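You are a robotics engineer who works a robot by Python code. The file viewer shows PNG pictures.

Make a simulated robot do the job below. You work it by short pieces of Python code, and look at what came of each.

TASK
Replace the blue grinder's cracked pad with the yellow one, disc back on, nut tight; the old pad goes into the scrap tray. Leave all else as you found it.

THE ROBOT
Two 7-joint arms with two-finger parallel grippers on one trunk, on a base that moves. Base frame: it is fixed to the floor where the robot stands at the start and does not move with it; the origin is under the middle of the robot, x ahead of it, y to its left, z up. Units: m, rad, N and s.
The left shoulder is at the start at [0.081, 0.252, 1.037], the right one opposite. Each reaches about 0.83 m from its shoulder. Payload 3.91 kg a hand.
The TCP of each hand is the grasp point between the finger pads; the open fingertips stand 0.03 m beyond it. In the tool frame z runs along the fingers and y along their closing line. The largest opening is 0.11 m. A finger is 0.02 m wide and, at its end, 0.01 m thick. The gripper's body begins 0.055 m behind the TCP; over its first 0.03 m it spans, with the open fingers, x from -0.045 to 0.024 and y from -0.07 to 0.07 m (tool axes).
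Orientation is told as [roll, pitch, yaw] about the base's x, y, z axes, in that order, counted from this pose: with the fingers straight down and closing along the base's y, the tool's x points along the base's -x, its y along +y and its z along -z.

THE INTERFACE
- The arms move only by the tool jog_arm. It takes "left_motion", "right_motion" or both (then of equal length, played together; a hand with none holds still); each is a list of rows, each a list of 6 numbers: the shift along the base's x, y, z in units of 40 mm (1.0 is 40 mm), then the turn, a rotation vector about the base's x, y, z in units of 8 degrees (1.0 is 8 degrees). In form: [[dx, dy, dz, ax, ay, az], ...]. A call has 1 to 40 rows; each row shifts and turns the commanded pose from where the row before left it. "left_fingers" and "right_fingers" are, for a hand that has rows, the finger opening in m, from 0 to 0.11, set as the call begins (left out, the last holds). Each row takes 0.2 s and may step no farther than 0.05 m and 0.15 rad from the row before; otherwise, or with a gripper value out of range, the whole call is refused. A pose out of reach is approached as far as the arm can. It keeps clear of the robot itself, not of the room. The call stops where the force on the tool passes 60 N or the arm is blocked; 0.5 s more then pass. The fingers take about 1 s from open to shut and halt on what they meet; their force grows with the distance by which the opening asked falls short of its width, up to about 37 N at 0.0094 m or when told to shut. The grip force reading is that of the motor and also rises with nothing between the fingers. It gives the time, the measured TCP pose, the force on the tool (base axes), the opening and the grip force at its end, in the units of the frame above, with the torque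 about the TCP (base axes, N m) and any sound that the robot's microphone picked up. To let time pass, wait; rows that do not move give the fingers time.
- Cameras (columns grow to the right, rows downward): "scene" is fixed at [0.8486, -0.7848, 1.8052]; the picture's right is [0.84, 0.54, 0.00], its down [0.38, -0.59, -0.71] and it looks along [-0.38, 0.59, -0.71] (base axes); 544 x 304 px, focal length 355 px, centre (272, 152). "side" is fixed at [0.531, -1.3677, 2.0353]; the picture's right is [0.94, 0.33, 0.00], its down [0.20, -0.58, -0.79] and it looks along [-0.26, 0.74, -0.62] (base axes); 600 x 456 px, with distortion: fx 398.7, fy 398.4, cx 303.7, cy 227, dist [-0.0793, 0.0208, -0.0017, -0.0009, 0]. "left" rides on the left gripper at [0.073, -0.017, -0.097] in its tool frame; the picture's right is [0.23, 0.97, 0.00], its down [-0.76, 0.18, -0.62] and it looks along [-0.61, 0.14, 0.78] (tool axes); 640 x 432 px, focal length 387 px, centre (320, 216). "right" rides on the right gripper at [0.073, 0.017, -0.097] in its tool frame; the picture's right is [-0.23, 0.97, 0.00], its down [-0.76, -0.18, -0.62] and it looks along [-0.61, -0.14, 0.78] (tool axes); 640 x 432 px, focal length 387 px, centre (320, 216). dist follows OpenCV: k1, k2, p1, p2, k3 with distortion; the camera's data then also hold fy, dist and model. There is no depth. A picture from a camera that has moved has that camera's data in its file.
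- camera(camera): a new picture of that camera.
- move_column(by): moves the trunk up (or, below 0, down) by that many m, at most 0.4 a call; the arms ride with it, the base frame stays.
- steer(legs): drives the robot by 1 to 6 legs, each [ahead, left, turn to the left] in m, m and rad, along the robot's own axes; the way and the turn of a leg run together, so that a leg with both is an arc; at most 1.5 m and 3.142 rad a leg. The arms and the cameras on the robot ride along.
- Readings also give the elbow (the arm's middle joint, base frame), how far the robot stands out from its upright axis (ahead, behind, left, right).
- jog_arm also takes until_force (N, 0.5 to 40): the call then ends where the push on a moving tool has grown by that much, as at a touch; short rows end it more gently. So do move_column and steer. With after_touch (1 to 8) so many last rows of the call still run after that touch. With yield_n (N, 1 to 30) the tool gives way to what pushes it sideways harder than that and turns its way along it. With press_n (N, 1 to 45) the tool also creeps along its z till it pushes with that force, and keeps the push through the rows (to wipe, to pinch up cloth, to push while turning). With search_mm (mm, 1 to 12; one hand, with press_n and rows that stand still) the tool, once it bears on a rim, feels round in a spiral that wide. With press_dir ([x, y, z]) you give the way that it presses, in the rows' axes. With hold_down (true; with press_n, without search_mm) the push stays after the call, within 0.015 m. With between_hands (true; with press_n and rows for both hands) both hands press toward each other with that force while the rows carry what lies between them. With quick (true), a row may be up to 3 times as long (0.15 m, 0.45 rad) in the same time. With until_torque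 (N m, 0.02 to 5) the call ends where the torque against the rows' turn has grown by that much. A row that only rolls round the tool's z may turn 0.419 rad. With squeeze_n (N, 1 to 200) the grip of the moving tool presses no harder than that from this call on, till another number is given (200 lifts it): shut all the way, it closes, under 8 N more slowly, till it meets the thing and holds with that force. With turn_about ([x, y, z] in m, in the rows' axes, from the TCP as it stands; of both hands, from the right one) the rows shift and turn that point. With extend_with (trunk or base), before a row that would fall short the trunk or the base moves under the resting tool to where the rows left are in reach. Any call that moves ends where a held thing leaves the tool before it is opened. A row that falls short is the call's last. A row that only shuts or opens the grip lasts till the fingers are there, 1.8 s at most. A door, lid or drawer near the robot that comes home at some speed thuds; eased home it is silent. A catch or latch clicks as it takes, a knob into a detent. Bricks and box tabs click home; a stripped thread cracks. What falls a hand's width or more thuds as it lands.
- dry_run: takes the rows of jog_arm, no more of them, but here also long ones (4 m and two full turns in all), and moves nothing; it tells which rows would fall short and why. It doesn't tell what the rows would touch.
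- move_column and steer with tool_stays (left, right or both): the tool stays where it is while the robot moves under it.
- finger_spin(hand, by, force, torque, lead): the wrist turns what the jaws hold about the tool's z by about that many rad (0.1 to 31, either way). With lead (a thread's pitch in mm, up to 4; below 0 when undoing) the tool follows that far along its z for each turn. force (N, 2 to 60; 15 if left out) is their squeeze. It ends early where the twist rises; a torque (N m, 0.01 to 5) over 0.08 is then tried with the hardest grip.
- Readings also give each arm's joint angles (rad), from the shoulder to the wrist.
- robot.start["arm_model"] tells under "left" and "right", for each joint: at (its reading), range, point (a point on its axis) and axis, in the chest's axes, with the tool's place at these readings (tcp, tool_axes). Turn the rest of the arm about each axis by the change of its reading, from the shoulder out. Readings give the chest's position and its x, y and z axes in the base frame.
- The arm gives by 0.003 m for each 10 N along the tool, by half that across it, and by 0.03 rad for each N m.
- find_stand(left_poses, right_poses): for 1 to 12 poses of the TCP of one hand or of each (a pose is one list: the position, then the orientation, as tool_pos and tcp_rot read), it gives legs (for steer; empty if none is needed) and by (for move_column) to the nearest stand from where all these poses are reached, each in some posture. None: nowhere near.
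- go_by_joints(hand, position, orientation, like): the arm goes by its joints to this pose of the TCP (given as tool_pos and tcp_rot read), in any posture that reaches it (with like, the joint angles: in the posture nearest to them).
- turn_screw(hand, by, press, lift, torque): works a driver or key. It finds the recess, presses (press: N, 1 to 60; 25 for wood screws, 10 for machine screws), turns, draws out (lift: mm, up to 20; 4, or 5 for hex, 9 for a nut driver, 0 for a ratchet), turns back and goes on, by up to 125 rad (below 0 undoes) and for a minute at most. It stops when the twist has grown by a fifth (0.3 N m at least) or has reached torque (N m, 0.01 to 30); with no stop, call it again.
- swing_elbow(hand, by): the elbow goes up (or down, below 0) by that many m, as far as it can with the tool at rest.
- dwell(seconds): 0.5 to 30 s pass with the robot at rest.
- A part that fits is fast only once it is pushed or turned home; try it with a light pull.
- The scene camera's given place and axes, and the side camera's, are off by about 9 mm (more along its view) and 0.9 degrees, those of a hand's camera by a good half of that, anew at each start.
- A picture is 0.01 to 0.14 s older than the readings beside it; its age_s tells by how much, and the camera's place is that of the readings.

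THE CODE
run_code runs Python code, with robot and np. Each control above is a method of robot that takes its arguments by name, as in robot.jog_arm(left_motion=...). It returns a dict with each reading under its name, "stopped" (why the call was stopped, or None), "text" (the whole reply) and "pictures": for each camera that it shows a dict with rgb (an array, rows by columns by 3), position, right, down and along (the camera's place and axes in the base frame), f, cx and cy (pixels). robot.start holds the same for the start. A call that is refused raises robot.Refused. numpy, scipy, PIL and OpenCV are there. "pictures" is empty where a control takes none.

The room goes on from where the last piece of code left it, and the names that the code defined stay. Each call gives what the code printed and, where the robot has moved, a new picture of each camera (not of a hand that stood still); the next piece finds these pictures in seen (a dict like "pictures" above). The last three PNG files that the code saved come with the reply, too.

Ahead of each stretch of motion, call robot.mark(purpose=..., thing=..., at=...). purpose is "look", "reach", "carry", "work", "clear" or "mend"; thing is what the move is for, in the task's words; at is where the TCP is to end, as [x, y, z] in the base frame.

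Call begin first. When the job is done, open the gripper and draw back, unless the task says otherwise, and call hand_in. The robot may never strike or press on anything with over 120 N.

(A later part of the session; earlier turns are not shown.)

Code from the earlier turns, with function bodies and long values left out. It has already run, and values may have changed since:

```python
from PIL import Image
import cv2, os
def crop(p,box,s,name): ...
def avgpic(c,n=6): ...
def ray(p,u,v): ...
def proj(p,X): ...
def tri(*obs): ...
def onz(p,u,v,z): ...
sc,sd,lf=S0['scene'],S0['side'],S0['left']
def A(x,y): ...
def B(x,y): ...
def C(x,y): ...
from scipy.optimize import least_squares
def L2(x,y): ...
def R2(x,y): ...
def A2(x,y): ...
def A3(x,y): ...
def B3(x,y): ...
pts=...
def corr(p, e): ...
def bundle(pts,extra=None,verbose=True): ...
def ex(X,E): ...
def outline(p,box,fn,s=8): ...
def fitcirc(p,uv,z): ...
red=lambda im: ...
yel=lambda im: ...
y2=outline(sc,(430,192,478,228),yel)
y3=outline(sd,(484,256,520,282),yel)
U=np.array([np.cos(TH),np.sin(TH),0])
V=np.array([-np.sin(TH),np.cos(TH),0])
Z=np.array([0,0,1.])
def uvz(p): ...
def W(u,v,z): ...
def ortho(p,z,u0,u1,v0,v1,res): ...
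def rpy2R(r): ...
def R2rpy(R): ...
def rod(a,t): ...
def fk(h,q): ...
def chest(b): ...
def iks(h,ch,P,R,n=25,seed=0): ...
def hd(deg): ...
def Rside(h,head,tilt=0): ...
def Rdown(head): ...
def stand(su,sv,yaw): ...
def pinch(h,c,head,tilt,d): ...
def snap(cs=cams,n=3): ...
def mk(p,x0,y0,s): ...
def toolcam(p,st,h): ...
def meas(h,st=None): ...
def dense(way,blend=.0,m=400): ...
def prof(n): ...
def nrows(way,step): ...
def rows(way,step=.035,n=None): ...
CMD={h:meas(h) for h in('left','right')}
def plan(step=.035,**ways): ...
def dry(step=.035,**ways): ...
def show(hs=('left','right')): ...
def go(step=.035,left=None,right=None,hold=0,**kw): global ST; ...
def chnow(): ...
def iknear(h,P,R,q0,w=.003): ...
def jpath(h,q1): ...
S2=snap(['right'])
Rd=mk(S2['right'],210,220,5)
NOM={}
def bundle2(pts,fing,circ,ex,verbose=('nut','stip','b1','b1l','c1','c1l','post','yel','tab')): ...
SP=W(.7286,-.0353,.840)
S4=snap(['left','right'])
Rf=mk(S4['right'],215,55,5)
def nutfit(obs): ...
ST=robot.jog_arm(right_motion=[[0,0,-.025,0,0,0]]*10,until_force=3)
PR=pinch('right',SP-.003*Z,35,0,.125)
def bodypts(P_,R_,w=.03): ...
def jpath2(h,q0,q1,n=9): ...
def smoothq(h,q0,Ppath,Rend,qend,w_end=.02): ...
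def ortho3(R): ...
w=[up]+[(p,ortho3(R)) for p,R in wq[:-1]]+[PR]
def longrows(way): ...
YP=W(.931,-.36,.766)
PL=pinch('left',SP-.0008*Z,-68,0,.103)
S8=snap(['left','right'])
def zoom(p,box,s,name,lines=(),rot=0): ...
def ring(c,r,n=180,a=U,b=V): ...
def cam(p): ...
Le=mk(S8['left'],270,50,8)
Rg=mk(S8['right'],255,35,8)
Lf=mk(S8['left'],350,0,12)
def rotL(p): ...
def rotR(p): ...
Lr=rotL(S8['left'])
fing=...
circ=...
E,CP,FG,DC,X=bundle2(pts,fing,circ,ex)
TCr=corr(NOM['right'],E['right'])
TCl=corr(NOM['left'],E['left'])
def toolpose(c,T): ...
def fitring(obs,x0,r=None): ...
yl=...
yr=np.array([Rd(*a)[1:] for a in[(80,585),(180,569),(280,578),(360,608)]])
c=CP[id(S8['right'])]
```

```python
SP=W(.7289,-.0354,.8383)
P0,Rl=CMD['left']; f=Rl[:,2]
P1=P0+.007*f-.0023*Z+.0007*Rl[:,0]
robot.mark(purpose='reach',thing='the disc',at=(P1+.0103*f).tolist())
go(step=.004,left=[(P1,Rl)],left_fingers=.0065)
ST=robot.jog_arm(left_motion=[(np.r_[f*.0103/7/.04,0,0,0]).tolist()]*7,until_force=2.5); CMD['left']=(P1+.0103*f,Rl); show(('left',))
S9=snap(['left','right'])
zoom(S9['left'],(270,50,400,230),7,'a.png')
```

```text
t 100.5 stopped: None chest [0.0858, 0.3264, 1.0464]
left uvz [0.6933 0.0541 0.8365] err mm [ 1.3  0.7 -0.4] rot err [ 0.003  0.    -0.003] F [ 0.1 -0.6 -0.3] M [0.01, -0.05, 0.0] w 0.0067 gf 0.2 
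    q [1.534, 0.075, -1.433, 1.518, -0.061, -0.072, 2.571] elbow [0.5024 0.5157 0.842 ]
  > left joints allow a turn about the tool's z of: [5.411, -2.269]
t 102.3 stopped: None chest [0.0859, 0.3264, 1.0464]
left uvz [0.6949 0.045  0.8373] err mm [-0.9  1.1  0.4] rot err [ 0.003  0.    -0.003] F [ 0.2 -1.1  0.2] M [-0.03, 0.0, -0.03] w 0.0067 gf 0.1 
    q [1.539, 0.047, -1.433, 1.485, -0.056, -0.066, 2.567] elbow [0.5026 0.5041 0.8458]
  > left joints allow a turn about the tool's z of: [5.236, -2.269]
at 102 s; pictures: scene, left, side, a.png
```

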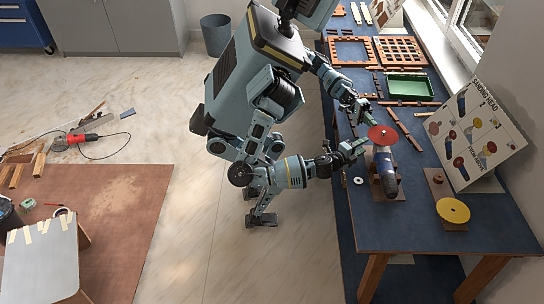

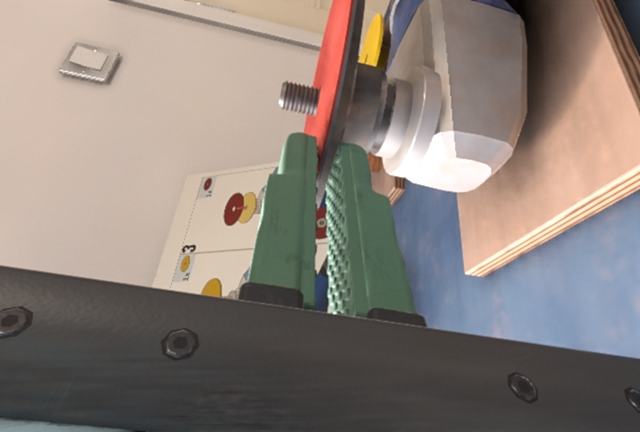

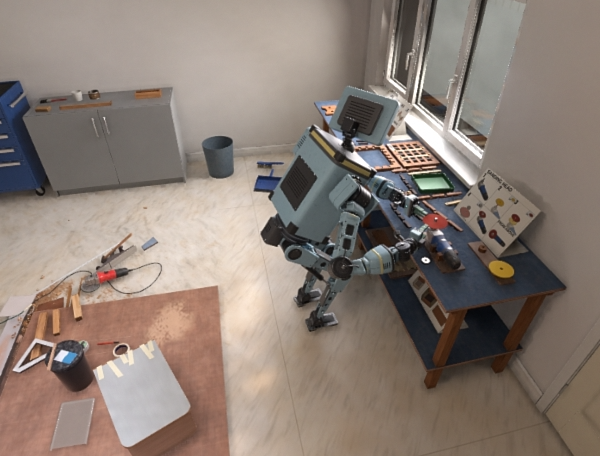

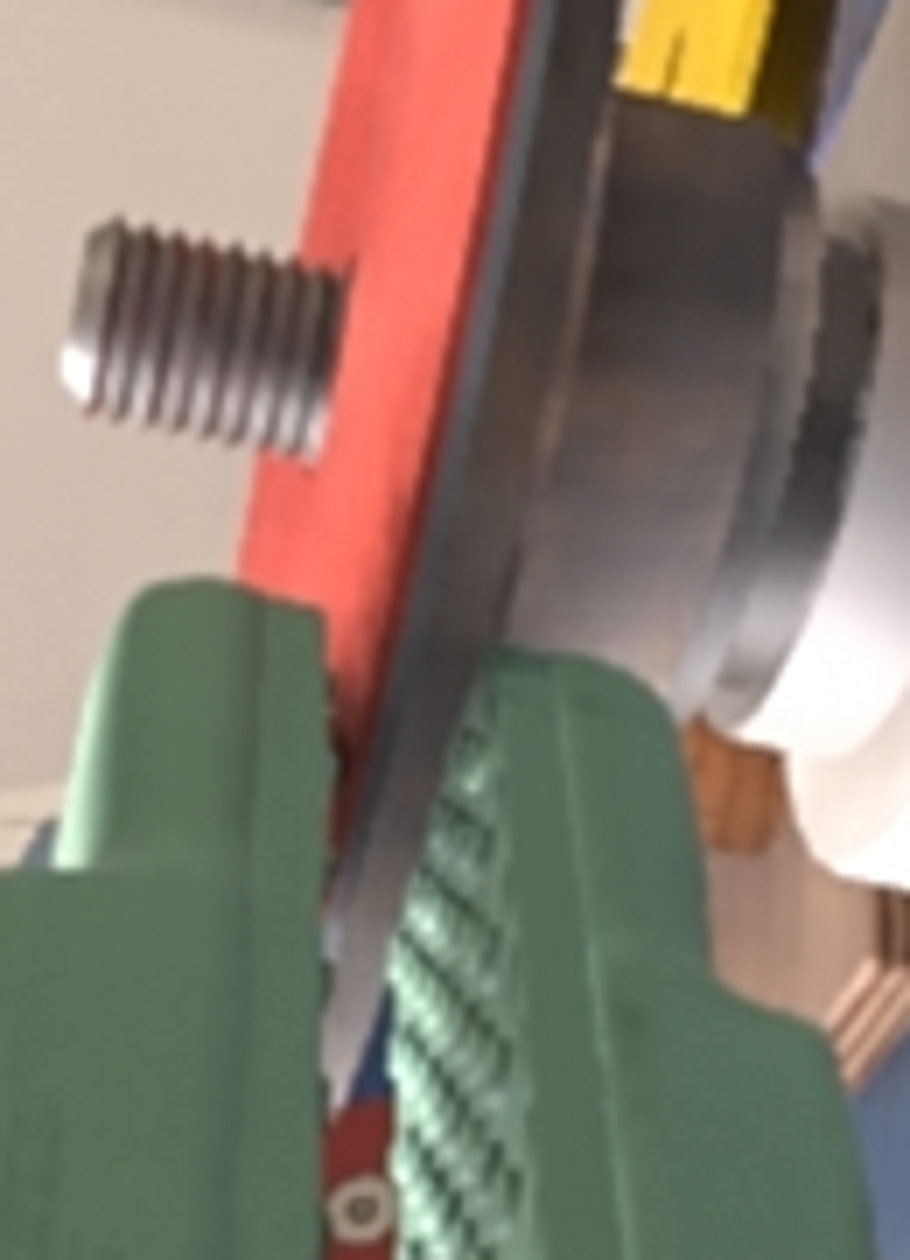

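```python
Lg=mk(S9['left'],270,50,7)
def onx(c,u,v,x,ax=0): o,d=ray(c,u,v); return (o+d*(x-o[ax])/d[ax]).round(4)
print(onx(TCl,*Lg(76,308)[1:],.0002))
robot.mark(purpose='reach',thing='the disc',at=CMD['left'][0].tolist())
ST=robot.jog_arm(left_motion=[[0]*6]*3,left_fingers=0); show(('left',))
S10=snap(['left','right']); DISC0=CMD['left']; DISC0m=meas('left')
zoom(S10['left'],(270,50,400,230),7,'a.png'); zoom(S10['right'],(255,0,385,200),6,'b.png')
```

```text
[ 0.0002 -0.0196  0.0824]
t 103.3 stopped: None chest [0.0858, 0.3264, 1.0464]
left uvz [0.6949 0.0449 0.8376] err mm [-1.   1.   0.7] rot err [ 0.003  0.    -0.003] F [-0.1  0.1  0.1] M [0.0, -0.02, 0.0] w 0.0012 gf 37.1 
    q [1.539, 0.045, -1.433, 1.485, -0.056, -0.066, 2.567] elbow [0.5026 0.5041 0.8458]
  > left_mean force: [0.12, -0.2, 0.19]
  > right_mean force: [-0.25, 0.09, 0.28]
  > left joints allow a turn about the tool's z of: [5.236, -2.269]
at 103 s; pictures: scene, left, side, a.png, b.png
```

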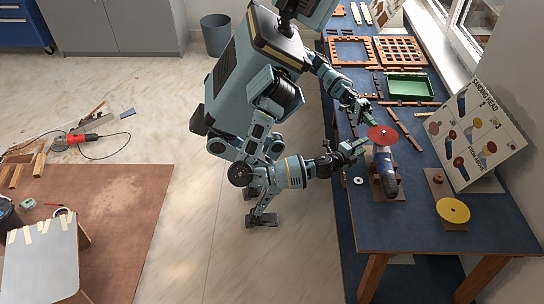

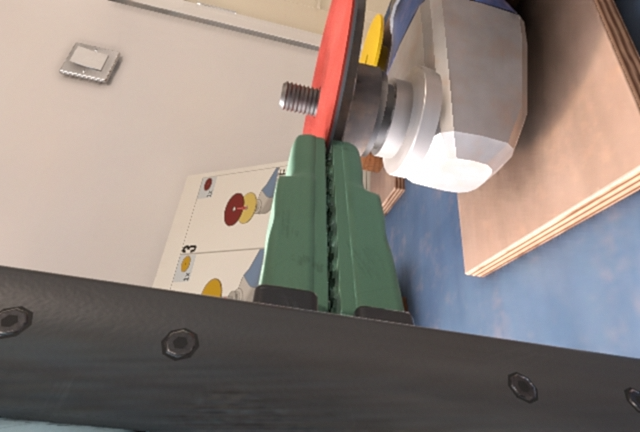

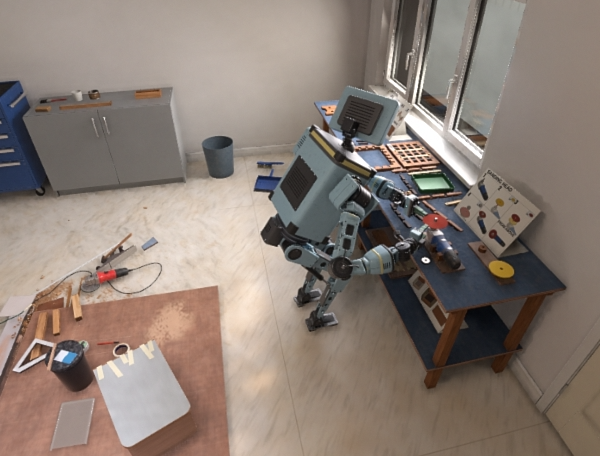

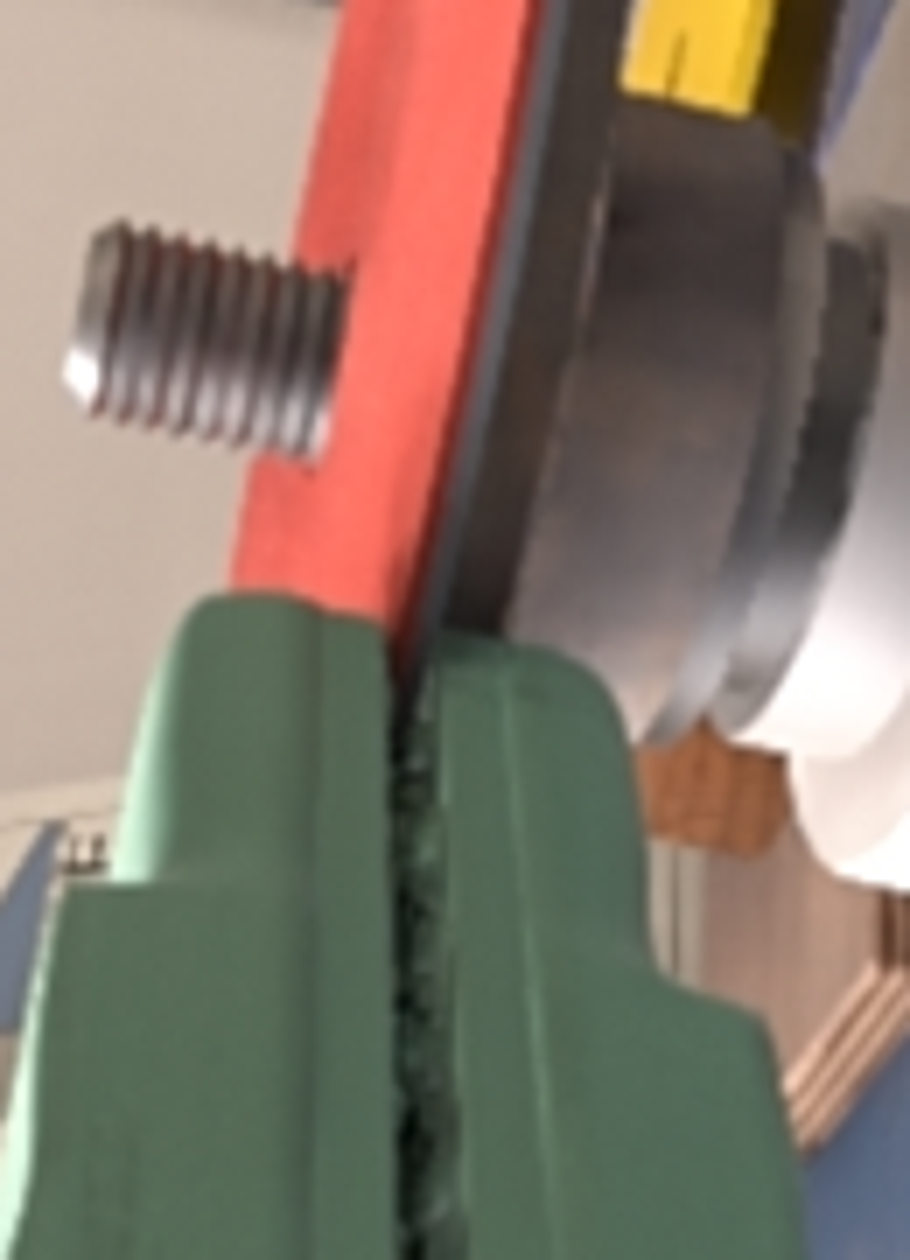

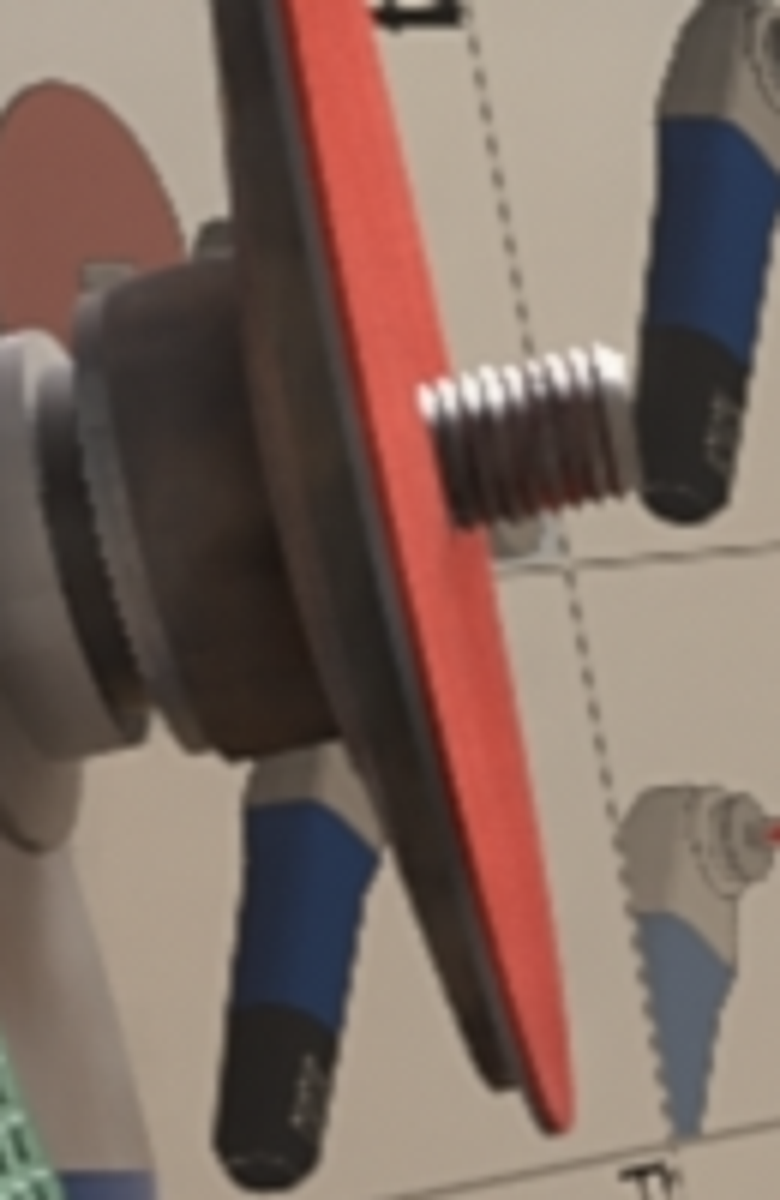

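```python
P0,Rl=CMD['left']
robot.mark(purpose='carry',thing='the disc',at=(P0+.027*Z).tolist())
go(step=.004,left=[(P0+.027*Z,Rl)],until_force=5)
S11=snap(['left','right']); DISC1=CMD['left']; ST11=ST
zoom(S11['left'],(270,0,470,230),5,'a.png'); zoom(S11['right'],(255,0,425,200),6,'b.png')
```

```text
t 105.5 stopped: None chest [0.0859, 0.3264, 1.0464]
left uvz [0.695  0.0436 0.8636] err mm [-0.8 -0.3 -0.3] rot err [ 0.003  0.    -0.003] F [-0.3 -0.3  0. ] M [0.04, 0.03, 0.03] w 0.0012 gf 36.6 
    q [1.602, 0.052, -1.443, 1.532, -0.007, -0.115, 2.583] elbow [0.5115 0.5082 0.8639]
  > left joints allow a turn about the tool's z of: [4.538, -2.094]
at 106 s; pictures: scene, left, side, a.png, b.png
```

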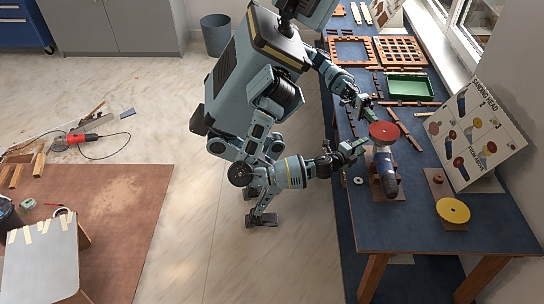

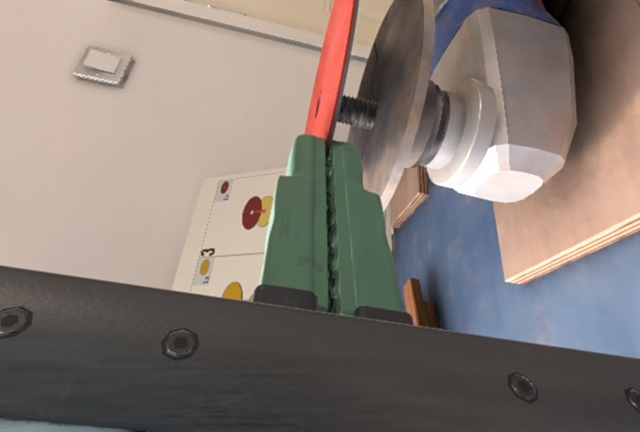

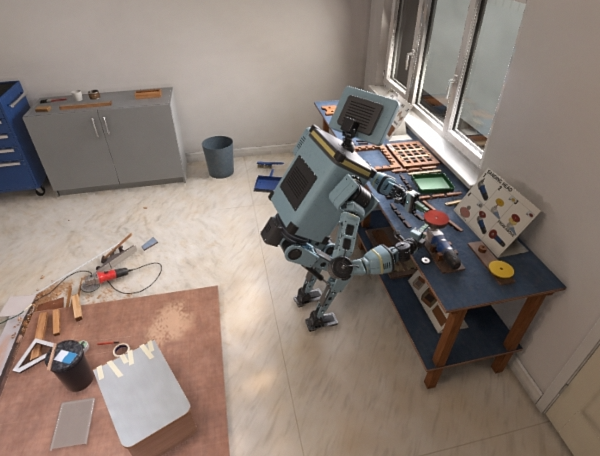

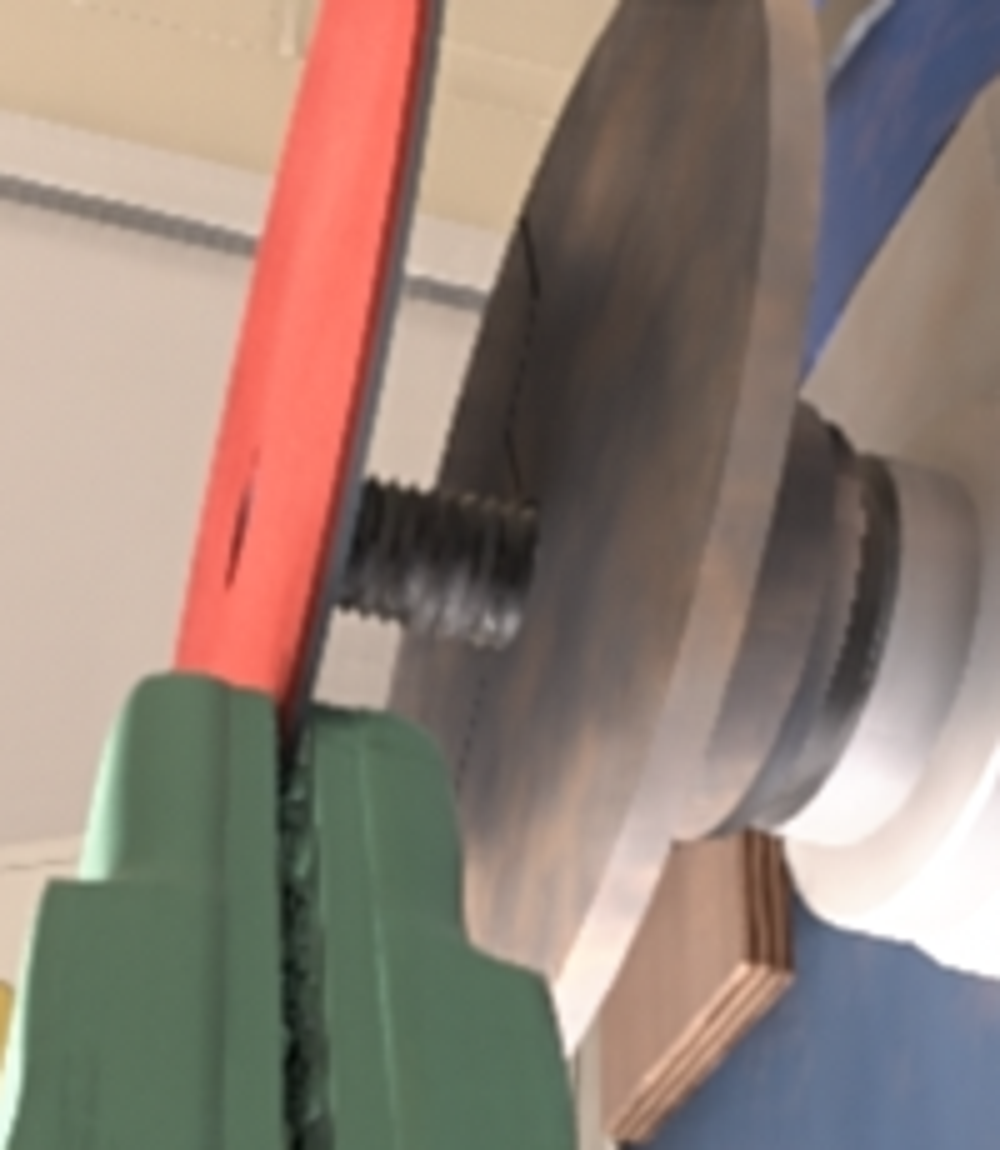

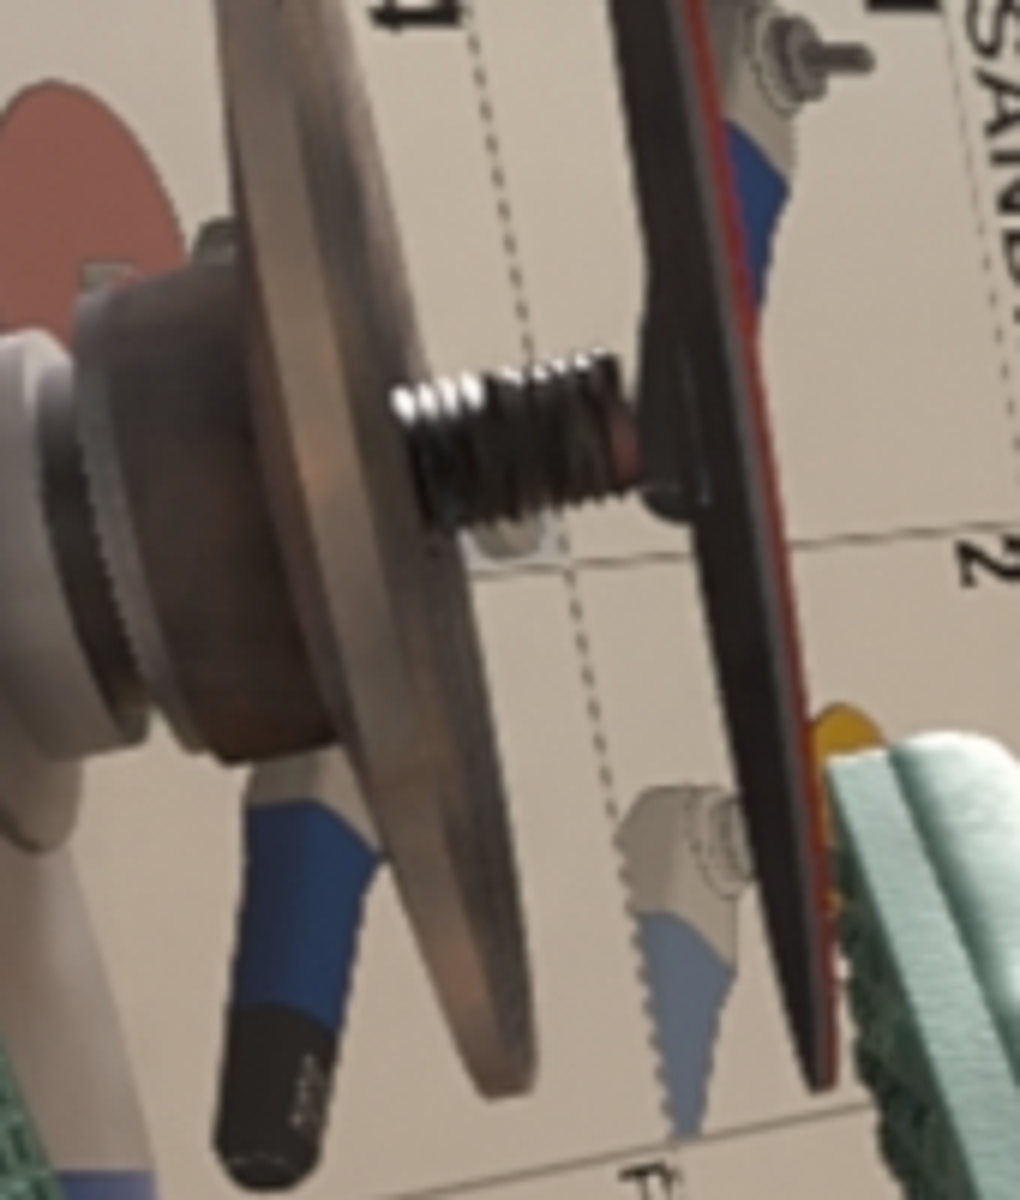

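```python
P0,Rl=CMD['left']
HOLD=(W(.55,.40,.89)-.086*Rl[:,2],Rl)
w=[(P0+.012*Z-.02*Rl[:,2],Rl),HOLD]
t=robot.dry_run(**plan(.028,left=w))['text']; print(t)
if t.startswith('every'):
    robot.mark(purpose='carry',thing='the disc',at=HOLD[0].tolist())
    go(step=.028,left=w)
    PADZ=.8337
    SPp=W(.7289,-.0354,PADZ); YP=W(.932,-.349,.752); TR=W(.965,.452,.765)
    rest=[pinch('right',SPp,35,0,.066),pinch('right',SPp+.055*Z,35,0,.066),pinch('right',W(.88,.28,.88),40,12,.066),pinch('right',TR,35,32,.066),pinch('right',W(.88,.28,.88),35,25,.07),pinch('right',W(.85,-.3,.9),20,30,.07),pinch('right',YP,20,30,.07),pinch('right',W(.88,-.3,.9),20,22,.07),pinch('right',SPp+.055*Z,35,0,.07)]
    print(robot.dry_run(right_motion=longrows([CMD['right']]+rest))['text'])
    S12=snap(['left','right'])
```

```text
every row is in reach
t 109.9 stopped: None chest [0.0859, 0.3264, 1.0463]
left uvz [0.5174 0.4791 0.8904] err mm [-0.4 -0.6  0.4] rot err [ 0.003  0.    -0.003] F [ 0.8  0.2 -0.5] M [0.01, 0.01, -0.01] w 0.0012 gf 37.0 
    q [1.248, 1.552, -1.199, 2.313, 0.204, 0.611, 2.442] elbow [0.2133 0.8159 1.0163]
  > left joints allow a turn about the tool's z of: [5.411, -0.524]
right hand would fall short: row 1, 2, 3, 4, 5, 6 (row 1: joint 1, 2, 3 at its end (1 is at the shoulder); short by 0.061 m and 0.0 rad; another posture of the arm reaches the last pose; with extend_with the robot looks for a place from which the rows are in reach)
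at 110 s; pictures: scene, left, side
```

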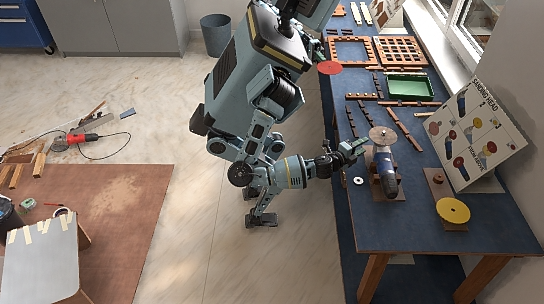

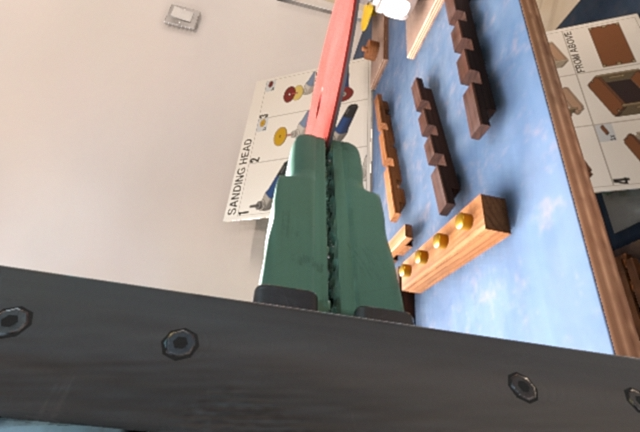

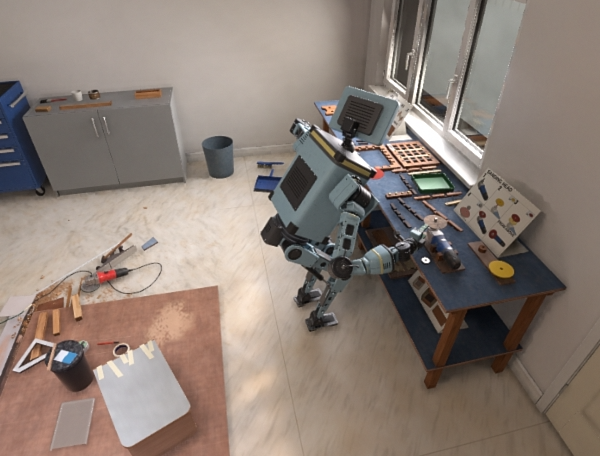

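```python
q0=np.array(ST['right_joint angles'])
def jpath3(h,q0,q1,n=13):
    c,cr=chnow()
    for t in np.linspace(0,1,n):
        p,R_,ps=fk(h,q0+t*(q1-q0)); Bp=bodypts(c+cr@p,cr@R_,.048); d=np.linalg.norm((Bp-SP)[:,:2],axis=1)
        print(round(t,2),'tcp',uvz(c+cr@p).round(3),'low',uvz(Bp[Bp[:,2].argmin()]).round(3),'umax',(Bp@U).max().round(3),'dsp',d.min().round(3),'z',Bp[d.argmin(),2].round(3))
for tgt,like in(((CMD['right']),[-.18,.6,.58,2.27,2.15,-.475,.25]),):
    q1,e=iknear('right',*tgt,like); print(q1.round(2),e); jpath3('right',q0,q1)
    q1,e=iknear('right',*tgt,[1.4,1.6,-1.5,2.26,-1.83,-.8,-1.78]); print(q1.round(2),e); jpath3('right',q0,q1)
```

```text
[-0.17  0.59  0.58  2.26  2.16 -0.48  0.24] 2.596323186931839e-06
0.0 tcp [ 0.625 -0.107  0.837] low [ 0.605 -0.176  0.767] umax 0.655 dsp 0.096 z 0.87
0.08 tcp [ 0.621 -0.163  0.874] low [ 0.58  -0.214  0.798] umax 0.659 dsp 0.135 z 0.842
0.17 tcp [ 0.636 -0.178  0.918] low [ 0.579 -0.209  0.842] umax 0.679 dsp 0.134 z 0.892
0.25 tcp [ 0.665 -0.157  0.952] low [ 0.591 -0.166  0.885] umax 0.71 dsp 0.098 z 0.937
0.33 tcp [ 0.695 -0.11   0.968] low [ 0.606 -0.1    0.923] umax 0.74 dsp 0.043 z 0.968
0.42 tcp [ 0.716 -0.051  0.967] low [ 0.703 -0.131  0.908] umax 0.761 dsp 0.028 z 0.984
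0.5 tcp [0.725 0.004 0.956] low [ 0.684 -0.048  0.881] umax 0.764 dsp 0.046 z 0.921
0.58 tcp [0.725 0.045 0.941] low [ 0.705 -0.019  0.878] umax 0.754 dsp 0.029 z 0.878
0.67 tcp [0.72  0.064 0.924] low [0.664 0.03  0.859] umax 0.762 dsp 0.023 z 0.973
0.75 tcp [0.711 0.058 0.905] low [ 0.654 -0.026  0.819] umax 0.758 dsp 0.009 z 0.903
0.83 tcp [0.698 0.026 0.882] low [ 0.595 -0.016  0.808] umax 0.744 dsp 0.031 z 0.834
0.92 tcp [ 0.672 -0.032  0.857] low [ 0.611 -0.112  0.785] umax 0.712 dsp 0.018 z 0.834
1.0 tcp [ 0.626 -0.107  0.837] low [ 0.53  -0.145  0.767] umax 0.657 dsp 0.096 z 0.871
[ 1.29  1.79 -1.64  2.26 -1.81 -0.82 -1.79] 7.998344835244395e-06
0.0 tcp [ 0.625 -0.107  0.837] low [ 0.605 -0.176  0.767] umax 0.655 dsp 0.096 z 0.87
0.08 tcp [ 0.62  -0.144  0.822] low [ 0.554 -0.154  0.759] umax 0.654 dsp 0.118 z 0.852
0.17 tcp [ 0.616 -0.176  0.816] low [ 0.545 -0.186  0.758] umax 0.652 dsp 0.143 z 0.842
0.25 tcp [ 0.613 -0.203  0.816] low [ 0.54  -0.211  0.76 ] umax 0.651 dsp 0.165 z 0.839
0.33 tcp [ 0.614 -0.221  0.82 ] low [ 0.54  -0.23   0.766] umax 0.652 dsp 0.181 z 0.842
0.42 tcp [ 0.618 -0.231  0.828] low [ 0.544 -0.24   0.773] umax 0.656 dsp 0.187 z 0.848
0.5 tcp [ 0.623 -0.232  0.835] low [ 0.551 -0.243  0.779] umax 0.661 dsp 0.185 z 0.855
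0.58 tcp [ 0.63  -0.224  0.84 ] low [ 0.56  -0.238  0.783] umax 0.667 dsp 0.175 z 0.862
0.67 tcp [ 0.636 -0.208  0.844] low [ 0.568 -0.224  0.784] umax 0.672 dsp 0.158 z 0.867
0.75 tcp [ 0.64  -0.187  0.844] low [ 0.575 -0.204  0.782] umax 0.674 dsp 0.138 z 0.869
0.83 tcp [ 0.64  -0.162  0.843] low [ 0.578 -0.179  0.778] umax 0.673 dsp 0.117 z 0.871
0.92 tcp [ 0.636 -0.134  0.84 ] low [ 0.575 -0.15   0.772] umax 0.667 dsp 0.101 z 0.871
1.0 tcp [ 0.626 -0.107  0.837] low [ 0.53  -0.145  0.767] umax 0.657 dsp 0.096 z 0.871
at 110 s; pictures: none, as the robot has not moved
```

```python
def bodydense(P_,R_,w):
    B=[[x,y,z] for x in(-.045,-.01,.024) for y in np.linspace(-.07,.07,8) for z in(-.055,-.08,-.11)]+[[x,s*y,z] for x in(-.01,.01) for s in(-1,1) for y in(w/2,w/2+.013) for z in np.linspace(-.05,.03,6)]+[[x,y,z] for x in(.06,.095) for y in(0,.035) for z in(-.08,-.12)]
    return P_+np.array(B)@R_.T
def clear(Bp):
    q=np.c_[Bp@U,Bp@V,Bp[:,2]]; r=np.linalg.norm((Bp-SP)[:,:2],axis=1)
    def box(lo,hi): return np.linalg.norm(np.maximum(0,np.maximum(np.array(lo)-q,q-np.array(hi))),axis=1).min()
    return dict(pad=np.hypot(np.maximum(0,r-.0575),np.maximum(0,abs(q[:,2]-.834)-.003)).min(),spindle=np.hypot(np.maximum(0,r-.007),np.maximum(0,q[:,2]-.857)).min(),grinder=box([.678,-.33,.72],[.78,.005,.81]),bench=box([.57,-.49,.6],[1.2,1.5,.735]))
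c,cr=chnow()
for pos in((.62,-.13,.89),(.61,-.15,.90),(.61,-.16,.92),(.60,-.17,.89)):
    q1,e=iknear('right',W(*pos),Rside('right',35,0),[-.18,.6,.58,2.27,2.15,-.475,.25]); m={}
    for t in np.linspace(0,1,60):
        p,R_,_=fk('right',q0+t*(q1-q0))
        for k,v in clear(bodydense(c+cr@p,cr@R_,.048)).items(): m[k]=round(min(m.get(k,9),float(v)),3)
    print(pos,q1.round(2),round(e,4),m,uvz(c+cr@fk('right',q1)[2][3]))
```

```text
(0.62, -0.13, 0.89) [-0.25  0.66  0.77  2.32  2.2  -0.49  0.38] 0.0 {'pad': 0.012, 'spindle': 0.021, 'grinder': 0.023, 'bench': 0.032} [ 0.1588 -0.2605  0.8528]
(0.61, -0.15, 0.9) [-0.27  0.63  0.86  2.3   2.25 -0.57  0.38] 0.0 {'pad': 0.017, 'spindle': 0.026, 'grinder': 0.023, 'bench': 0.032} [ 0.1493 -0.2554  0.8536]
(0.61, -0.16, 0.92) [-0.29  0.65  0.94  2.3   2.26 -0.59  0.44] 0.0 {'pad': 0.031, 'spindle': 0.04, 'grinder': 0.023, 'bench': 0.032} [ 0.1514 -0.2627  0.8617]
(0.6, -0.17, 0.89) [-0.27  0.58  0.9   2.25  2.29 -0.67  0.32] 0.0 {'pad': 0.009, 'spindle': 0.017, 'grinder': 0.023, 'bench': 0.032} [ 0.1409 -0.2441  0.8465]
at 110 s; pictures: none, as the robot has not moved
```

```python
import itertools
out=[]
for pos,head,tilt,like in itertools.product(((.62,-.14,.90),(.61,-.17,.92),(.63,-.2,.92),(.62,-.22,.88)),(20,35,50),(0,-15,15),([-.25,.45,1.,2.27,2.15,-.475,.25],[-.4,1.0,.7,2.27,2.5,-.4,-.1])):
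    q1,e=iknear('right',W(*pos),Rside('right',head,tilt),like); m={}; dev=0
    if e>.001: continue
    a_=CMD['right'][0]; b_=W(*pos)
    for t in np.linspace(.1,1,25):
        p,R_,_=fk('right',q0+t*(q1-q0)); Pw=c+cr@p
        s=np.clip((Pw-a_)@(b_-a_)/((b_-a_)@(b_-a_)),0,1); dev=max(dev,np.linalg.norm(Pw-a_-s*(b_-a_)))
        for k,v in clear(bodydense(Pw,cr@R_,.048)).items(): m[k]=min(m.get(k,9),float(v))
    out.append((round(dev,3),round(min(m.values()),3),pos,head,tilt,q1.round(2)))
for o in sorted([o for o in out if o[1]>.027],key=lambda o:o[0])[:25]: print(o)
```

```text
(np.float64(0.204), 0.028, (0.61, -0.17, 0.92), 50, 15, array([-0.38,  0.88,  1.09,  2.16,  2.3 , -0.91,  0.5 ]))
(np.float64(0.204), 0.042, (0.63, -0.2, 0.92), 50, 15, array([-0.32,  0.93,  1.07,  2.02,  2.34, -0.97,  0.46]))
(np.float64(0.208), 0.031, (0.61, -0.17, 0.92), 20, 15, array([-1.12,  0.89,  1.36,  2.49,  2.81,  0.04,  0.13]))
(np.float64(0.212), 0.038, (0.61, -0.17, 0.92), 35, 15, array([-0.55,  0.82,  1.15,  2.33,  2.12, -0.58,  0.72]))
(np.float64(0.213), 0.041, (0.63, -0.2, 0.92), 35, 15, array([-0.47,  0.86,  1.13,  2.2 ,  2.16, -0.65,  0.67]))
(np.float64(0.216), 0.03, (0.61, -0.17, 0.92), 50, 0, array([-0.17,  0.73,  0.93,  2.1 ,  2.43, -0.94,  0.32]))
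(np.float64(0.217), 0.035, (0.63, -0.2, 0.92), 50, 0, array([-0.11,  0.79,  0.92,  1.97,  2.46, -1.  ,  0.3 ]))
(np.float64(0.221), 0.032, (0.62, -0.14, 0.9), 20, 0, array([-0.51,  0.77,  0.79,  2.46,  2.6 ,  0.01, -0.  ]))
(np.float64(0.225), 0.03, (0.61, -0.17, 0.92), 20, 0, array([-0.59,  0.73,  0.96,  2.44,  2.63, -0.1 ,  0.06]))
(np.float64(0.231), 0.03, (0.61, -0.17, 0.92), 35, 0, array([-0.28,  0.65,  0.96,  2.27,  2.28, -0.62,  0.42]))
(np.float64(0.232), 0.029, (0.63, -0.2, 0.92), 20, 0, array([-0.43,  0.72,  0.95,  2.32,  2.2 , -0.24,  0.51]))
(np.float64(0.232), 0.034, (0.63, -0.2, 0.92), 35, 0, array([-0.22,  0.7 ,  0.96,  2.15,  2.32, -0.68,  0.4 ]))
(np.float64(0.234), 0.036, (0.61, -0.17, 0.92), 20, 0, array([-0.52,  0.69,  0.94,  2.44,  2.21, -0.14,  0.47]))
(np.float64(0.24), 0.033, (0.63, -0.2, 0.92), 50, -15, array([ 0.09,  0.63,  0.82,  1.91,  2.54, -1.07,  0.2 ]))
(np.float64(0.248), 0.054, (0.63, -0.2, 0.92), 20, 15, array([-0.33,  0.74,  1.07,  2.37,  1.54, -0.6 ,  1.25]))
(np.float64(0.256), 0.032, (0.61, -0.17, 0.92), 20, -15, array([-0.23,  0.49,  0.77,  2.35,  2.63, -0.32, -0.12]))
(np.float64(0.262), 0.033, (0.61, -0.17, 0.92), 35, -15, array([-0.03,  0.45,  0.85,  2.2 ,  2.39, -0.75,  0.22]))
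(np.float64(0.263), 0.034, (0.63, -0.2, 0.92), 35, -15, array([ 0.03,  0.52,  0.86,  2.08,  2.41, -0.79,  0.22]))
(np.float64(0.266), 0.056, (0.61, -0.17, 0.92), 20, 15, array([-0.22,  0.61,  1.04,  2.49,  1.42, -0.73,  1.33]))
(np.float64(0.273), 0.048, (0.62, -0.14, 0.9), 20, 0, array([-0.13,  0.45,  0.78,  2.46,  1.49, -0.47,  0.98]))
(np.float64(0.282), 0.033, (0.62, -0.14, 0.9), 20, -15, array([-0.06,  0.33,  0.68,  2.36,  2.14, -0.39,  0.21]))
(np.float64(0.284), 0.045, (0.63, -0.2, 0.92), 20, -15, array([-0.03,  0.43,  0.83,  2.24,  2.25, -0.48,  0.26]))
(np.float64(0.285), 0.049, (0.61, -0.17, 0.92), 20, -15, array([-0.1 ,  0.37,  0.81,  2.35,  2.21, -0.44,  0.25]))
at 110 s; pictures: none, as the robot has not moved
```

```python
out=[]
for pos,head,tilt,like in itertools.product(((.63,-.2,.92),(.65,-.15,.92),(.66,-.10,.93),(.68,-.12,.90),(.66,-.18,.90)),(35,50,60),(10,25,35),([-.3,.9,1.,2.1,2.3,-.9,.5],[-.3,1.2,.7,2.1,2.6,-.8,.1])):
    q1,e=iknear('right',W(*pos),Rside('right',head,tilt),like); m={}; dev=0
    if e>.001: continue
    a_=CMD['right'][0]; b_=W(*pos)
    for t in np.linspace(.1,1,25):
        p,R_,_=fk('right',q0+t*(q1-q0)); Pw=c+cr@p
        s=np.clip((Pw-a_)@(b_-a_)/((b_-a_)@(b_-a_)),0,1); dev=max(dev,np.linalg.norm(Pw-a_-s*(b_-a_)))
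        for k,v in clear(bodydense(Pw,cr@R_,.048)).items(): m[k]=min(m.get(k,9),float(v))
    out.append((round(float(dev),3),round(min(m.values()),3),pos,head,tilt,q1.round(2)))
for o in sorted([o for o in out if o[1]>.03],key=lambda o:o[0])[:25]: print(o)
```

```text
(0.125, 0.031, (0.66, -0.1, 0.93), 50, 10, array([-0.25,  1.05,  0.85,  2.23,  2.25, -0.6 ,  0.58]))
(0.134, 0.038, (0.66, -0.1, 0.93), 50, 25, array([-0.39,  1.17,  1.05,  2.26,  1.99, -0.72,  0.94]))
(0.134, 0.036, (0.66, -0.1, 0.93), 50, 25, array([-0.47,  1.19,  1.11,  2.25,  2.03, -0.68,  0.92]))
(0.141, 0.053, (0.66, -0.1, 0.93), 35, 35, array([-0.24,  1.18,  1.01,  2.4 ,  1.47, -0.9 ,  1.61]))
(0.142, 0.034, (0.66, -0.1, 0.93), 35, 10, array([-0.92,  1.16,  1.24,  2.4 ,  2.65, -0.04,  0.27]))
(0.143, 0.053, (0.66, -0.1, 0.93), 35, 35, array([-0.19,  1.17,  0.98,  2.4 ,  1.46, -0.92,  1.6 ]))
(0.148, 0.052, (0.66, -0.1, 0.93), 35, 25, array([-0.18,  1.05,  0.92,  2.41,  1.45, -0.76,  1.49]))
(0.148, 0.052, (0.66, -0.1, 0.93), 35, 25, array([-0.18,  1.05,  0.92,  2.41,  1.45, -0.76,  1.49]))
(0.15, 0.046, (0.66, -0.1, 0.93), 50, 35, array([-0.36,  1.24,  1.1 ,  2.26,  1.86, -0.88,  1.14]))
(0.15, 0.046, (0.66, -0.1, 0.93), 50, 35, array([-0.36,  1.24,  1.09,  2.26,  1.86, -0.88,  1.14]))
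(0.157, 0.031, (0.65, -0.15, 0.92), 50, 25, array([-0.52,  1.11,  1.16,  2.15,  2.19, -0.79,  0.69]))
(0.157, 0.034, (0.66, -0.1, 0.93), 60, 25, array([-0.32,  1.22,  0.99,  2.15,  2.21, -0.85,  0.69]))
(0.157, 0.032, (0.66, -0.1, 0.93), 60, 25, array([-0.4 ,  1.24,  1.04,  2.14,  2.24, -0.83,  0.66]))
(0.159, 0.051, (0.66, -0.1, 0.93), 35, 10, array([-0.19,  0.92,  0.82,  2.4 ,  1.58, -0.47,  1.21]))
(0.16, 0.031, (0.65, -0.15, 0.92), 60, 25, array([-0.31,  1.14,  1.02,  2.04,  2.26, -1.01,  0.56]))
(0.162, 0.037, (0.65, -0.15, 0.92), 50, 25, array([-0.38,  1.08,  1.08,  2.15,  2.11, -0.86,  0.75]))
(0.164, 0.045, (0.65, -0.15, 0.92), 50, 35, array([-0.46,  1.16,  1.19,  2.16,  1.99, -0.95,  0.92]))
(0.166, 0.047, (0.65, -0.15, 0.92), 50, 35, array([-0.4 ,  1.15,  1.15,  2.16,  1.97, -0.97,  0.93]))
(0.167, 0.032, (0.65, -0.15, 0.92), 50, 10, array([-0.22,  0.95,  0.91,  2.11,  2.31, -0.8 ,  0.48]))
(0.167, 0.042, (0.65, -0.15, 0.92), 60, 35, array([-0.41,  1.21,  1.14,  2.06,  2.14, -1.07,  0.7 ]))
(0.169, 0.044, (0.65, -0.15, 0.92), 60, 35, array([-0.36,  1.2 ,  1.11,  2.06,  2.12, -1.08,  0.72]))
(0.17, 0.034, (0.66, -0.18, 0.9), 50, 25, array([-0.35,  1.08,  1.02,  2.03,  2.18, -0.89,  0.61]))
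(0.171, 0.042, (0.66, -0.1, 0.93), 60, 35, array([-0.34,  1.29,  1.07,  2.16,  2.06, -0.96,  0.87]))
(0.171, 0.042, (0.66, -0.1, 0.93), 60, 35, array([-0.34,  1.29,  1.07,  2.16,  2.06, -0.96,  0.87]))
(0.171, 0.035, (0.66, -0.18, 0.9), 50, 35, array([-0.48,  1.16,  1.15,  2.05,  2.06, -0.95,  0.77]))
at 110 s; pictures: none, as the robot has not moved
```

```python
tg=(W(.645,-.122,.925),Rside('right',36,18))
q1,e=iknear('right',*tg,[-.2,.95,.95,2.35,1.6,-.7,1.25]); m={}; dev=0; a_=CMD['right'][0]; b_=tg[0]
for t in np.linspace(.1,1,40):
    p,R_,_=fk('right',q0+t*(q1-q0)); Pw=c+cr@p
    s=np.clip((Pw-a_)@(b_-a_)/((b_-a_)@(b_-a_)),0,1); dev=max(dev,np.linalg.norm(Pw-a_-s*(b_-a_)))
    for k,v in clear(bodydense(Pw,cr@R_,.048)).items(): m[k]=min(m.get(k,9),float(v))
print(q1.round(2),dev,m)
assert dev<.185 and min(m.values())>.038
robot.mark(purpose='mend',thing='the cracked pad',at=tg[0].tolist())
ST=robot.go_by_joints(hand='right',position=tg[0].tolist(),orientation=R2rpy(tg[1]).tolist(),like=q1.tolist()); CMD['right']=tg; show()
PR=pinch('right',SPp,35,0,.105)
w=[pinch('right',SPp+.02*Z,35,4,.115),PR]
print(robot.dry_run(right_motion=longrows([CMD['right']]+w+rest))['text'])
```

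```text
[-0.21  0.89  0.94  2.38  1.65 -0.7   1.19] 0.1818138597033735 {'pad': 0.0522869743910837, 'spindle': 0.0518377828730332, 'grinder': 0.05405035018913965, 'bench': 0.07886572391816093}
t 118.3 stopped: None chest [0.0859, 0.325, 1.0464]
left uvz [0.5175 0.479  0.8902] err mm [-0.3 -0.7  0.2] rot err [ 0.003  0.    -0.003] F [0.2 0.3 0.3] M [0.0, 0.06, 0.01] w 0.0012 gf 37.2 
    q [1.292, 1.553, -1.241, 2.313, 0.206, 0.611, 2.442] elbow [0.2133 0.8159 1.0163]
right uvz [ 0.6454 -0.1221  0.9242] err mm [ 0.4 -0.1 -0.8] rot err [ 0.002 -0.003  0.001] F [-0.1 -0.7  0.3] M [0.01, 0.01, 0.02] w 0.0482 gf 0.1 
    q [-0.637, 1.037, 1.159, 2.381, 1.829, -0.401, 1.087] elbow [ 0.2095 -0.3336  0.9755]
every row is in reach
at 118 s; pictures: scene, right, side
```

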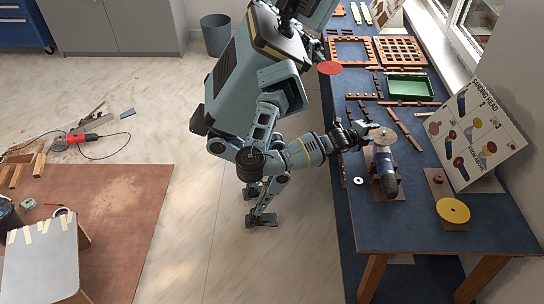

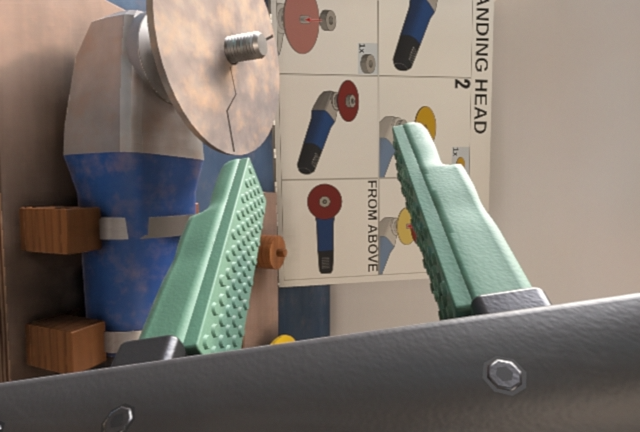

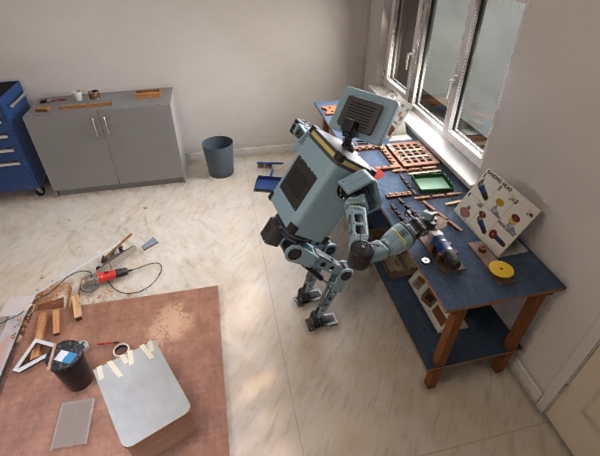

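```python
S13=snap(['right']); ST13=ST
GD=.072
PR=pinch('right',SPp,35,0,GD)
w=[pinch('right',SPp+.012*Z,35,2,.112),pinch('right',SPp,35,0,.096),PR]
robot.mark(purpose='reach',thing='the cracked pad',at=PR[0].tolist())
go(step=.018,right=w,right_fingers=.02)
S14=snap(['right']); ST14=ST
c_=cam(S14['right'])
zoom(S14['right'],(230,0,400,260),5,'a.png',[(proj(c_,ring(W(.7289,-.0354,.8365),.0575)),(0,255,0)),(proj(c_,ring(W(.7289,-.0354,.831),.0575)),(255,255,0)),(proj(c_,ring(X['stip'],.0048,24)),(0,255,255))])
```

```text
t 120.8 stopped: None chest [0.086, 0.325, 1.0464]
right uvz [ 0.6703 -0.0774  0.8346] err mm [ 0.4 -0.7  0.9] rot err [ 0.     0.002 -0.   ] F [ 0.2 -0.1  0.9] M [0.01, 0.01, -0.01] w 0.0202 gf 0.1 
    q [-0.016, 0.703, 0.394, 2.224, 1.991, -0.332, 0.396] elbow [ 0.2168 -0.254   0.8149]
  > right joints allow a turn about the tool's z of: [3.316, -3.491]
at 121 s; pictures: scene, right, side, a.png
```

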